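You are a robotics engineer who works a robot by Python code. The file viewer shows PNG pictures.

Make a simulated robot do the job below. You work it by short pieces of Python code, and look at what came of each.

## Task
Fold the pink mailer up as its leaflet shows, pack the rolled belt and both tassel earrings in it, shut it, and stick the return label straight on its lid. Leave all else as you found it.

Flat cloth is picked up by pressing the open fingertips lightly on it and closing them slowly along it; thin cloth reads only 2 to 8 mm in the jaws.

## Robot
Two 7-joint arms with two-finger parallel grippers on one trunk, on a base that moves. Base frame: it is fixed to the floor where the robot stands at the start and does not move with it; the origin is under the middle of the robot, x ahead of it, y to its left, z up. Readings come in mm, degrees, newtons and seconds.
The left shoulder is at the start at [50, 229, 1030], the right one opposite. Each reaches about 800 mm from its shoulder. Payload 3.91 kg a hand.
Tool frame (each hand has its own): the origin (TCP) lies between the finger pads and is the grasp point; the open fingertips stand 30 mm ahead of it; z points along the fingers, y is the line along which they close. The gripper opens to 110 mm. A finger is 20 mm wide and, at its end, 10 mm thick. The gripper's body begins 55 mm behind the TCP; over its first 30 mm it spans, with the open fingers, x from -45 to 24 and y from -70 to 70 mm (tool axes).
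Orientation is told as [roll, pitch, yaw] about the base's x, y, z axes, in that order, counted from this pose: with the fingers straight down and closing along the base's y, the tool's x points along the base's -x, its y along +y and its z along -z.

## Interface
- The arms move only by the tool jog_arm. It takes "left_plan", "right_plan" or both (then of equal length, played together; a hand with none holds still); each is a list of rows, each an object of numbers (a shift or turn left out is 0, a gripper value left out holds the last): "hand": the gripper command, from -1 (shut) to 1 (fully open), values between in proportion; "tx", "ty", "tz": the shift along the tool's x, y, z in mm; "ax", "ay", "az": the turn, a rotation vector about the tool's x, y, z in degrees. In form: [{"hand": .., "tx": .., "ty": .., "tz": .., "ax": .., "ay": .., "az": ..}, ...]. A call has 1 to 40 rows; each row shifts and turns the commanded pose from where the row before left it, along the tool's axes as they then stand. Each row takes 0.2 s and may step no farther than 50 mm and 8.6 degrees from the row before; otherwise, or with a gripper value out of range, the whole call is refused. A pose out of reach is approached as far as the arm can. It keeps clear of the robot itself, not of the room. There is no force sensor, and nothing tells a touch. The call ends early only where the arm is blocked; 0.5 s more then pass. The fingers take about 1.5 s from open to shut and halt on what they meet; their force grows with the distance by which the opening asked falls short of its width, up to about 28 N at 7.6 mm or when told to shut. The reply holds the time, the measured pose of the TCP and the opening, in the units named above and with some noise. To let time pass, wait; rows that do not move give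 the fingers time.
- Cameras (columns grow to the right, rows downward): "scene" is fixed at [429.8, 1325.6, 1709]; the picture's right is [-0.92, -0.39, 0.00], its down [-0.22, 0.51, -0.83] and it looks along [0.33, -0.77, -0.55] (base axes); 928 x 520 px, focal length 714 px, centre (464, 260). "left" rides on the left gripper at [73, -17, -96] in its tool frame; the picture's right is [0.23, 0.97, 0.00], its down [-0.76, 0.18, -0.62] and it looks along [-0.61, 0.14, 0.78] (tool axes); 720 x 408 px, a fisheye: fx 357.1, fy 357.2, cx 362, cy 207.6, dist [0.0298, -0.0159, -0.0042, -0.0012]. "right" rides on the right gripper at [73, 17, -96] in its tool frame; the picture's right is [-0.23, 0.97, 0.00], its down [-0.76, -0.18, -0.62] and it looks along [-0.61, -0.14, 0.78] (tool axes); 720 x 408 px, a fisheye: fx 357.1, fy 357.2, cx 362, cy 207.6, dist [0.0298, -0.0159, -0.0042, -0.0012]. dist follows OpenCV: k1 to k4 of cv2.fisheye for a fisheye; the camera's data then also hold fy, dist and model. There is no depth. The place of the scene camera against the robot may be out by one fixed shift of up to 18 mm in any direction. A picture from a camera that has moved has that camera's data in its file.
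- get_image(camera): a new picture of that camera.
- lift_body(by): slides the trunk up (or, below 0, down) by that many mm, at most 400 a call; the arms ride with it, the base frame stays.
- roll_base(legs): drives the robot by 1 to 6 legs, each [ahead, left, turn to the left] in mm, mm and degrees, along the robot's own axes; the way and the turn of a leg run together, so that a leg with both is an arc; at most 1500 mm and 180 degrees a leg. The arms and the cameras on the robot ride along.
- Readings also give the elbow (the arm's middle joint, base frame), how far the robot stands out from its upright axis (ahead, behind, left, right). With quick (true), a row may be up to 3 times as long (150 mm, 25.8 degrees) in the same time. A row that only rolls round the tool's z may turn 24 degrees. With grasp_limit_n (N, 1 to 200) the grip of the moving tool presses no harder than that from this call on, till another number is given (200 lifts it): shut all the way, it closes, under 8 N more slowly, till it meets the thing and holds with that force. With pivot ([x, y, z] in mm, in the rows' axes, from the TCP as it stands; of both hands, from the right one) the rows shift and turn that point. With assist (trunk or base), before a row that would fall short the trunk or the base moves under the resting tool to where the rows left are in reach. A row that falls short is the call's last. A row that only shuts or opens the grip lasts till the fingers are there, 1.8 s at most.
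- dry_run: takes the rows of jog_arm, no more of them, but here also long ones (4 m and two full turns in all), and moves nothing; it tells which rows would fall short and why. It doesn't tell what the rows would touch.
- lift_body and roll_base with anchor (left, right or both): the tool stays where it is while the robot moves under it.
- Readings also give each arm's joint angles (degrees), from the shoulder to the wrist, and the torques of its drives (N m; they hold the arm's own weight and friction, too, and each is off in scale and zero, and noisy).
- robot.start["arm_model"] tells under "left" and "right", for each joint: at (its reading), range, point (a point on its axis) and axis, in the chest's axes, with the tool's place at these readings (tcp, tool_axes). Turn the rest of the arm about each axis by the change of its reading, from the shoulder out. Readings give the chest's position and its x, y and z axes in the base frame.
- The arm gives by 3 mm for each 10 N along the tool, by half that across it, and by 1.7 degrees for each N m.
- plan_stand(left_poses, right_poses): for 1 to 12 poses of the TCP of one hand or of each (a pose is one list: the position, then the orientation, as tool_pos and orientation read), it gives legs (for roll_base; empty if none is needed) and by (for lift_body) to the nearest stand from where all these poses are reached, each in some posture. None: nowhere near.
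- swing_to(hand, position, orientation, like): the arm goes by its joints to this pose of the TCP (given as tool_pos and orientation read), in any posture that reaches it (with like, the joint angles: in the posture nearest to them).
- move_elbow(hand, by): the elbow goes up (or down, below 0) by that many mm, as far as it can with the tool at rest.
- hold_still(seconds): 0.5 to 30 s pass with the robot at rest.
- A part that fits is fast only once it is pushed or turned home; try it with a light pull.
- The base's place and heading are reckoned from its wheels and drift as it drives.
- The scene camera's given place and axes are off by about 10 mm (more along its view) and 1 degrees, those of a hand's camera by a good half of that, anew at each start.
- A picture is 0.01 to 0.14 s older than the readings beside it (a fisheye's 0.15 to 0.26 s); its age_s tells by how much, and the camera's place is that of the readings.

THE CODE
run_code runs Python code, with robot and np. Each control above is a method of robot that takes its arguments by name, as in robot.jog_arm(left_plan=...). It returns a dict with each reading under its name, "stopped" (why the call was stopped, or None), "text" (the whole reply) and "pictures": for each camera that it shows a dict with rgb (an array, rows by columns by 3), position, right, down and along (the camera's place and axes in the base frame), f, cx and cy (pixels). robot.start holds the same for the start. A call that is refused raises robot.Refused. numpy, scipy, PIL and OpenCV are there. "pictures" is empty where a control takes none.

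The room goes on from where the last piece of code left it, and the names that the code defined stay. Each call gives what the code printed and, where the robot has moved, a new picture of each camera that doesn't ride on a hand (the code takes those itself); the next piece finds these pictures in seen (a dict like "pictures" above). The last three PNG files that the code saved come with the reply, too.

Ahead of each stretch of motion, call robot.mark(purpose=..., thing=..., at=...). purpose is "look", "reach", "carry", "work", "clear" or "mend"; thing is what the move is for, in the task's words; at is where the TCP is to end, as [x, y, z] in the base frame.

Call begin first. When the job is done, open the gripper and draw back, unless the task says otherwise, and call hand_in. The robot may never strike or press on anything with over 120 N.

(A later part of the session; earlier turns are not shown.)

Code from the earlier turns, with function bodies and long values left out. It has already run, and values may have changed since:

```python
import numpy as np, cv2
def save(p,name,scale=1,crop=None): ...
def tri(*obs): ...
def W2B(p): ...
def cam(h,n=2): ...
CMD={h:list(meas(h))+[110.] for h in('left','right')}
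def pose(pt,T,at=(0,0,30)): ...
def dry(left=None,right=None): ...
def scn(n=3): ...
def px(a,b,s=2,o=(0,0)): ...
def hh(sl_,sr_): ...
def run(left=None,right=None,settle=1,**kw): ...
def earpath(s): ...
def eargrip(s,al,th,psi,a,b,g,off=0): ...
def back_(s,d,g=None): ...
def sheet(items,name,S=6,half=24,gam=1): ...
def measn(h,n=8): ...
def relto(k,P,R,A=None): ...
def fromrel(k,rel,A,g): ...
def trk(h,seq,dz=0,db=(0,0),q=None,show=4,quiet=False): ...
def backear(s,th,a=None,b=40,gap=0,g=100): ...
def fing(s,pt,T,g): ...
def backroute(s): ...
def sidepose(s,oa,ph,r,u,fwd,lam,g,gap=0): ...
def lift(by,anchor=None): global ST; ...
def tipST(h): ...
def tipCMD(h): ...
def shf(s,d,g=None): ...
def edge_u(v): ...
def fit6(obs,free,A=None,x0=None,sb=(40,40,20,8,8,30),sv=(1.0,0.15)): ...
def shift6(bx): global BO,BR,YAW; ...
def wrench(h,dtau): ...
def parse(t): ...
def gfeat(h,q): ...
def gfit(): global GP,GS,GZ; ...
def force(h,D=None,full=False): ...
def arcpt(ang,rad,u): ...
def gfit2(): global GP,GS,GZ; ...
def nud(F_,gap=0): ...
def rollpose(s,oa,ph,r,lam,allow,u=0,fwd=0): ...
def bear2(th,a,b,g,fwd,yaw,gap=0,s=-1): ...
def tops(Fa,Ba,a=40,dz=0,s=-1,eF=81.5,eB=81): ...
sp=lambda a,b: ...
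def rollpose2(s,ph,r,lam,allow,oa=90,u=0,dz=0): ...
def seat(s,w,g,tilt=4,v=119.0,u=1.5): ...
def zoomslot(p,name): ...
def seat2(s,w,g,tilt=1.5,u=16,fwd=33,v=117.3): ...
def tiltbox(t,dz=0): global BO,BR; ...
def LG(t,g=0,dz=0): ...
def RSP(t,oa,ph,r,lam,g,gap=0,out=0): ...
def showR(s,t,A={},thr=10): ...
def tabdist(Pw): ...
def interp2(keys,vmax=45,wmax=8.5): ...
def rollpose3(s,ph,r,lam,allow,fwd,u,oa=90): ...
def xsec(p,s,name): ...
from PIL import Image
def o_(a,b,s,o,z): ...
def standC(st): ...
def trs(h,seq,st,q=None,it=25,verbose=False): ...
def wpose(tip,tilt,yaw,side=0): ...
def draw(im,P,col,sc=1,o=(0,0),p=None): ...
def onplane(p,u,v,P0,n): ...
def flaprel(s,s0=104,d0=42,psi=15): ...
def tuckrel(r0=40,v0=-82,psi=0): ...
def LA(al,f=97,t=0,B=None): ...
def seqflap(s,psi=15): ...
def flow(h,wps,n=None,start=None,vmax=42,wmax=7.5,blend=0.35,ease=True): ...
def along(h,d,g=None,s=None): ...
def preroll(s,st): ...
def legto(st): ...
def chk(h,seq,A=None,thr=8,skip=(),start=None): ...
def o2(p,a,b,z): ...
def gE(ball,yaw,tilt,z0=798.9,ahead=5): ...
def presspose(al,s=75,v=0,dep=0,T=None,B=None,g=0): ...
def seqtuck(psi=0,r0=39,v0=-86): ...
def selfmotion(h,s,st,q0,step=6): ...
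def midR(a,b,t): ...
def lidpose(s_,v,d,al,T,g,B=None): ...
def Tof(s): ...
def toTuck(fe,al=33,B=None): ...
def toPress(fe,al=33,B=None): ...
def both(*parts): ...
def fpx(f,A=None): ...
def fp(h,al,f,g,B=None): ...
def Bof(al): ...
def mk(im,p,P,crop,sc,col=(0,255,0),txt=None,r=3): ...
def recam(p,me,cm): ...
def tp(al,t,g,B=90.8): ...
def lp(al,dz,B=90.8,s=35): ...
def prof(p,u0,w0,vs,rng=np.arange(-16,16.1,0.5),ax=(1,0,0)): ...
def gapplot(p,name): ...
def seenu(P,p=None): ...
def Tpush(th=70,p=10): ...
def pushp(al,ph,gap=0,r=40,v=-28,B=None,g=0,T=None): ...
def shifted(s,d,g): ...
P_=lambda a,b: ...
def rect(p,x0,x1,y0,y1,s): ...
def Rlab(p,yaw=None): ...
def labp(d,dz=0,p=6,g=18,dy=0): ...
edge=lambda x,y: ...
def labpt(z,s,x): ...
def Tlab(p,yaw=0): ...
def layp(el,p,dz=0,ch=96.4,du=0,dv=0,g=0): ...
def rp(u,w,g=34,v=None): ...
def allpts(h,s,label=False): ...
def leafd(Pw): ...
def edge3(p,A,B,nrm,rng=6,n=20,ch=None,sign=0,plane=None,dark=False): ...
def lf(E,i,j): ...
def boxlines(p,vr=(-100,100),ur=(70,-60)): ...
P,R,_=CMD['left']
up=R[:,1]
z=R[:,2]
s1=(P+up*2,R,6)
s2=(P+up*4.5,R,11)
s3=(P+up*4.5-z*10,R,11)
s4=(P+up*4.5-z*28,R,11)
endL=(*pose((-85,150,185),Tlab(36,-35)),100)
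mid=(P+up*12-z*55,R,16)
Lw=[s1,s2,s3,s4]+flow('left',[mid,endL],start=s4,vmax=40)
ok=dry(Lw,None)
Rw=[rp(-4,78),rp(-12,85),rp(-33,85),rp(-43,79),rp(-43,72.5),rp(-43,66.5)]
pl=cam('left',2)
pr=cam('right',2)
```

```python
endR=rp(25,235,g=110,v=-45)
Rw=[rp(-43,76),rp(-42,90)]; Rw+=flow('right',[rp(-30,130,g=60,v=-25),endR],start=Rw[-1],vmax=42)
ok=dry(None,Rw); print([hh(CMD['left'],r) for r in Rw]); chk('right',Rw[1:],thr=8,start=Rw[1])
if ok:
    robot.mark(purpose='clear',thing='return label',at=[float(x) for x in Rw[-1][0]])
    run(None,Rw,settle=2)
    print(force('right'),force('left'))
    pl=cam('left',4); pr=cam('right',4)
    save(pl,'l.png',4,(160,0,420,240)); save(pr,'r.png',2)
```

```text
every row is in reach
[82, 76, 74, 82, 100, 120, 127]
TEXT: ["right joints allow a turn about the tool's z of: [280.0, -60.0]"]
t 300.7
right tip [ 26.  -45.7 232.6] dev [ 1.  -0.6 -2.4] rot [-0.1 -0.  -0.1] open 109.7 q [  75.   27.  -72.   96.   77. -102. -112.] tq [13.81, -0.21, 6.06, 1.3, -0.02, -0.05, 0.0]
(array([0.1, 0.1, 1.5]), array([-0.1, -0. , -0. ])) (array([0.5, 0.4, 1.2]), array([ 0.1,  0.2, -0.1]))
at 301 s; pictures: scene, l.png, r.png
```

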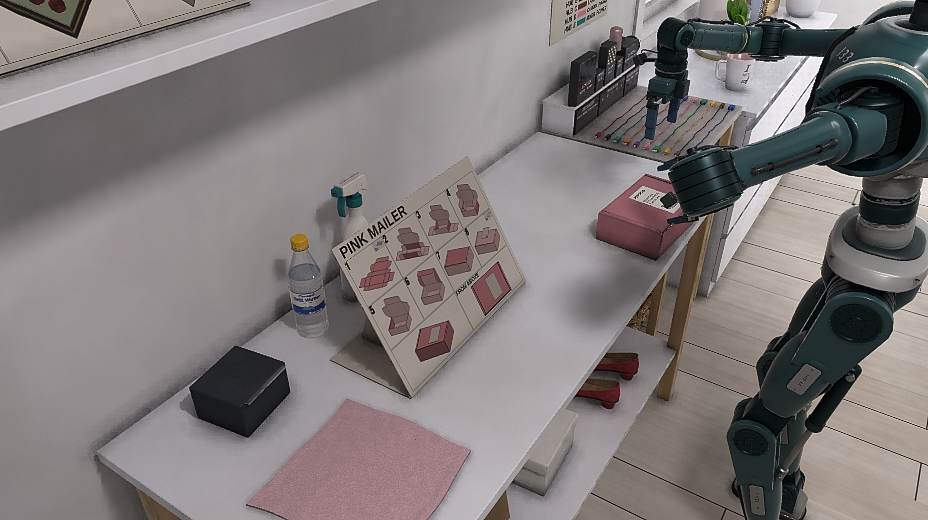

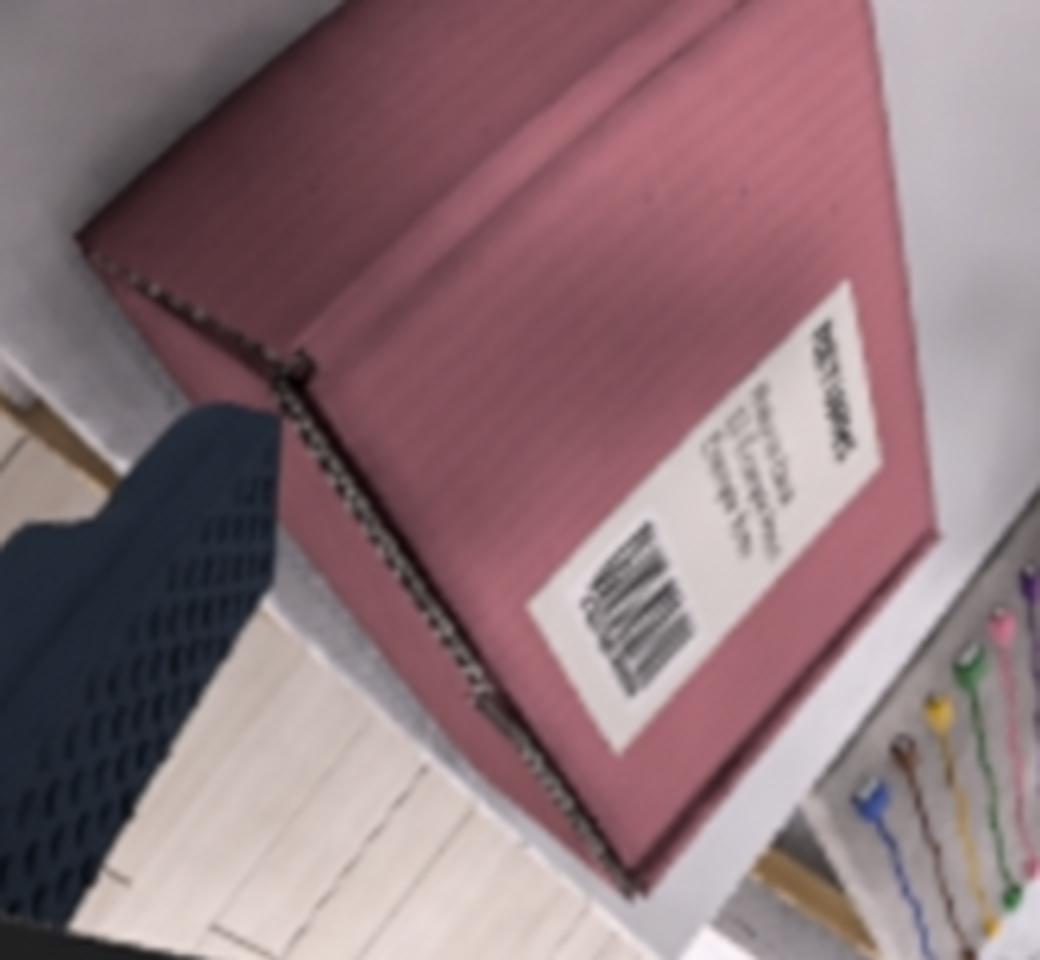

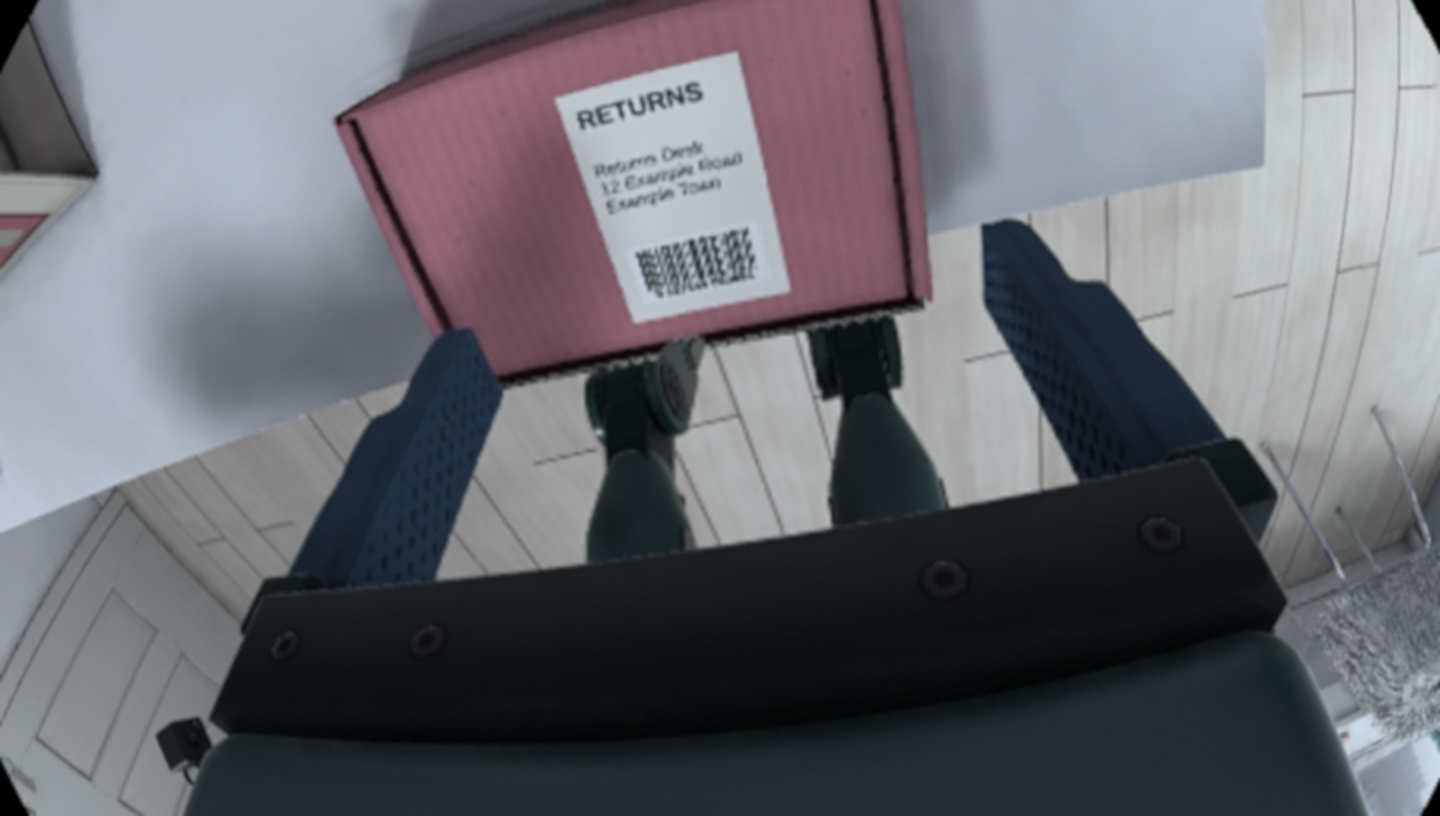

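```python
r_=robot.hold_still(seconds=3)
pl2=cam('left',4); pr2=cam('right',4)
print('change in hand pictures',np.abs(pl2['rgb'].astype(float)-pl['rgb']).mean(),np.abs(pr2['rgb'].astype(float)-pr['rgb']).mean())
p=pr2
print('R outer',lf(edge3(p,(60,-121.3,73.5),(-70,-121.3,73.5),(0,1,0),ch=(0,1,0),sign=-1),0,1))
print('L outer',lf(edge3(p,(70,121.9,73.5),(-45,121.9,73.5),(0,1,0),ch=(0,1,0),sign=1),0,1))
print('label left',lf(edge3(p,(48,19,73.5),(-56,19,73.5),(0,1,0),ch=(0,1,0),sign=-1),0,1))
print('label right',lf(edge3(p,(48,-57,73.5),(-56,-57,73.5),(0,1,0),ch=(0,1,0),sign=1),0,1))
print('label far',lf(edge3(p,(53,-52,74),(53,14,74),(1,0,0),ch=(0,1,0),sign=-1),1,0))
print('label near',lf(edge3(p,(-61,-52,72.5),(-61,14,72.5),(1,0,0),ch=(0,1,0),sign=1),1,0))
for a,b in (((555,98),(849,280)),((738,51),(882,466)),((635,324),(525,606)),((791,291),(620,757))):
    X,e=tri((pr2,*px(*a)),(pl2,*px(*b,s=4,o=(160,0)))); print('label corner',W2B(X),e)
s0=robot.start['pictures']['scene']['rgb']; s1=scn(6)['rgb']
Image.fromarray(np.vstack([s0,s1])).save('cmp.png')
d=cv2.GaussianBlur(np.abs(s0.astype(float)-s1).max(2),(0,0),1.2)
Image.fromarray(np.clip(d*4,0,255).astype(np.uint8)).save('dif.png')
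save(pr2,'r.png',4,(150,0,490,210))
```

```text
change in hand pictures 2.263141112926652 1.2302764161220043
R outer (np.float64(-0.25), np.float64(-122.4), 0.25, 19)
L outer (np.float64(-0.82), np.float64(120.1), 0.18, 15)
label left (np.float64(0.59), np.float64(18.8), 0.12, 20)
label right (np.float64(0.27), np.float64(-56.4), 0.13, 20)
label far (np.float64(-0.16), np.float64(51.0), 0.08, 20)
label near (np.float64(-0.36), np.float64(-61.2), 0.18, 20)
label corner [51.4 19.  75.9] [0.4, 0.4]
label corner [ 51.7 -56.3  76.2] [0.3, 0.3]
label corner [-61.7  18.7  72. ] [0.6, 0.6]
label corner [-60.6 -56.7  72.9] [0.1, 0.1]
at 304 s; pictures: scene, cmp.png, dif.png, r.png
```

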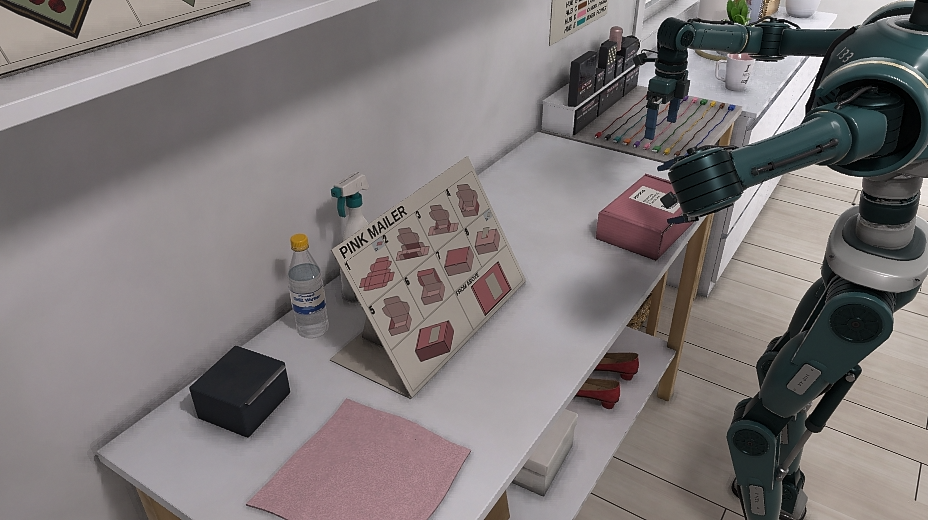

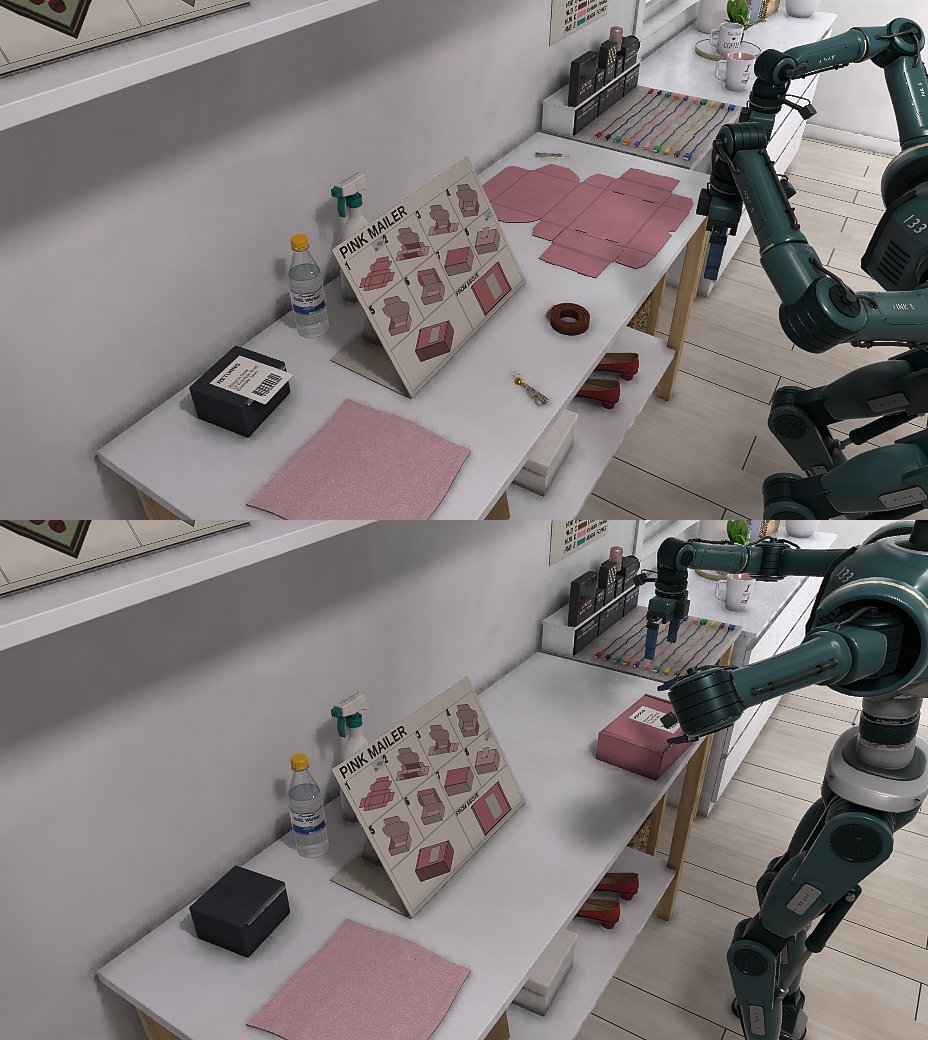

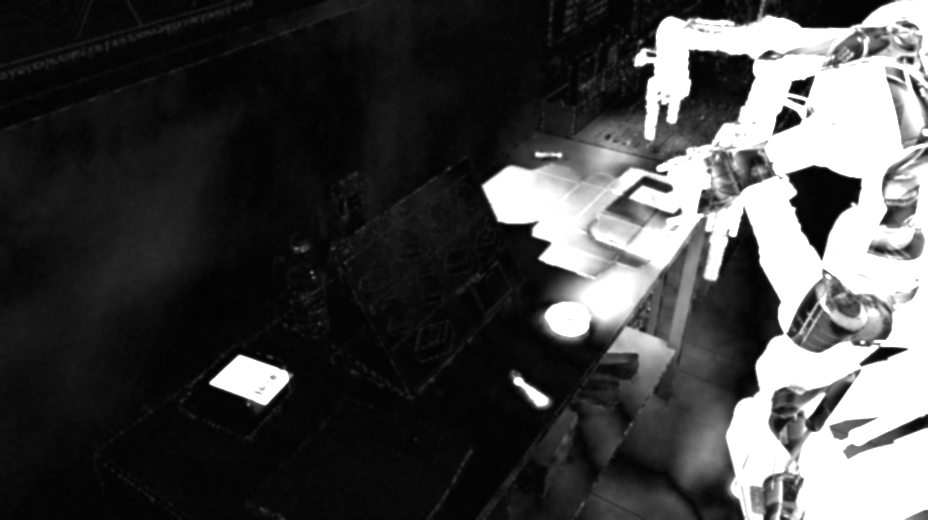

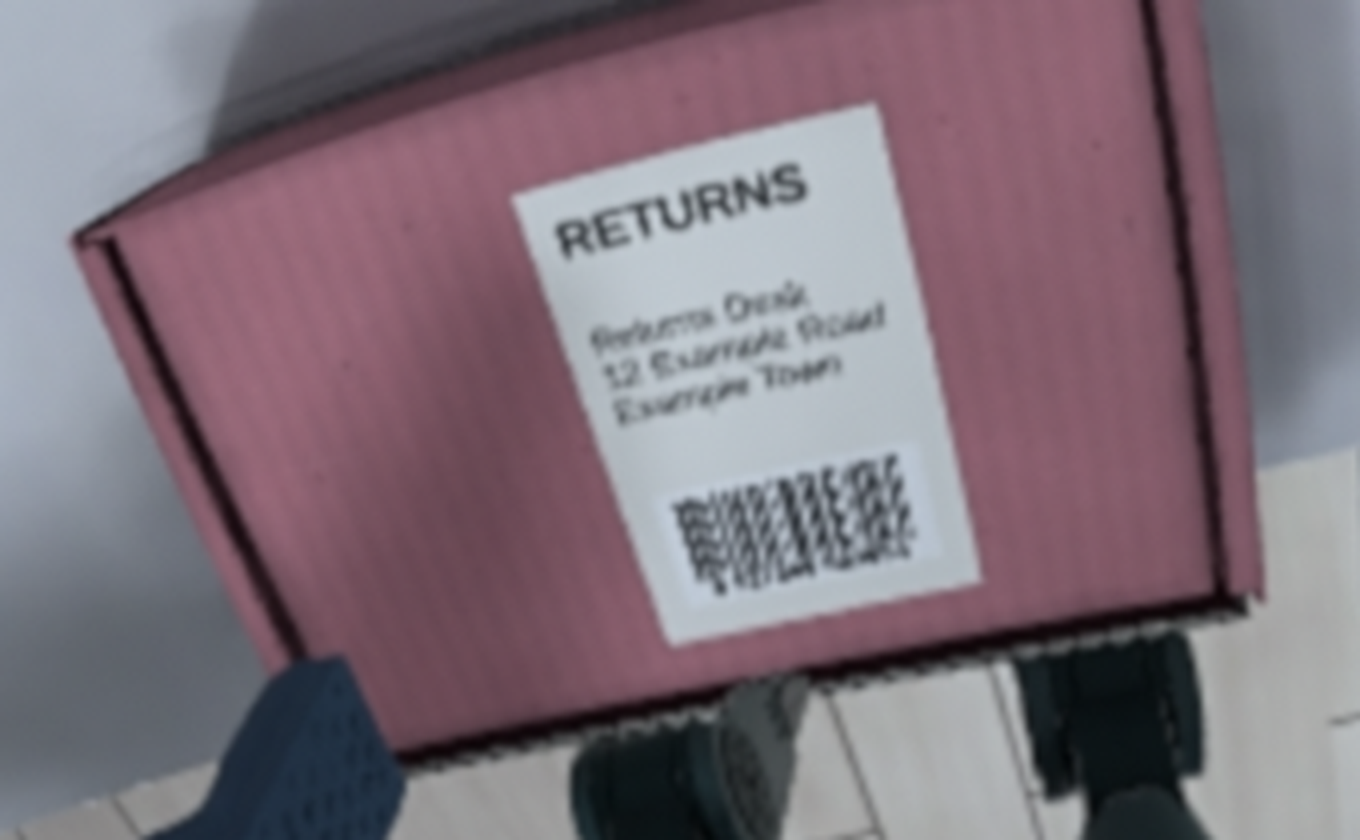

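Request:
hand_in()

```text
Handed in.
```

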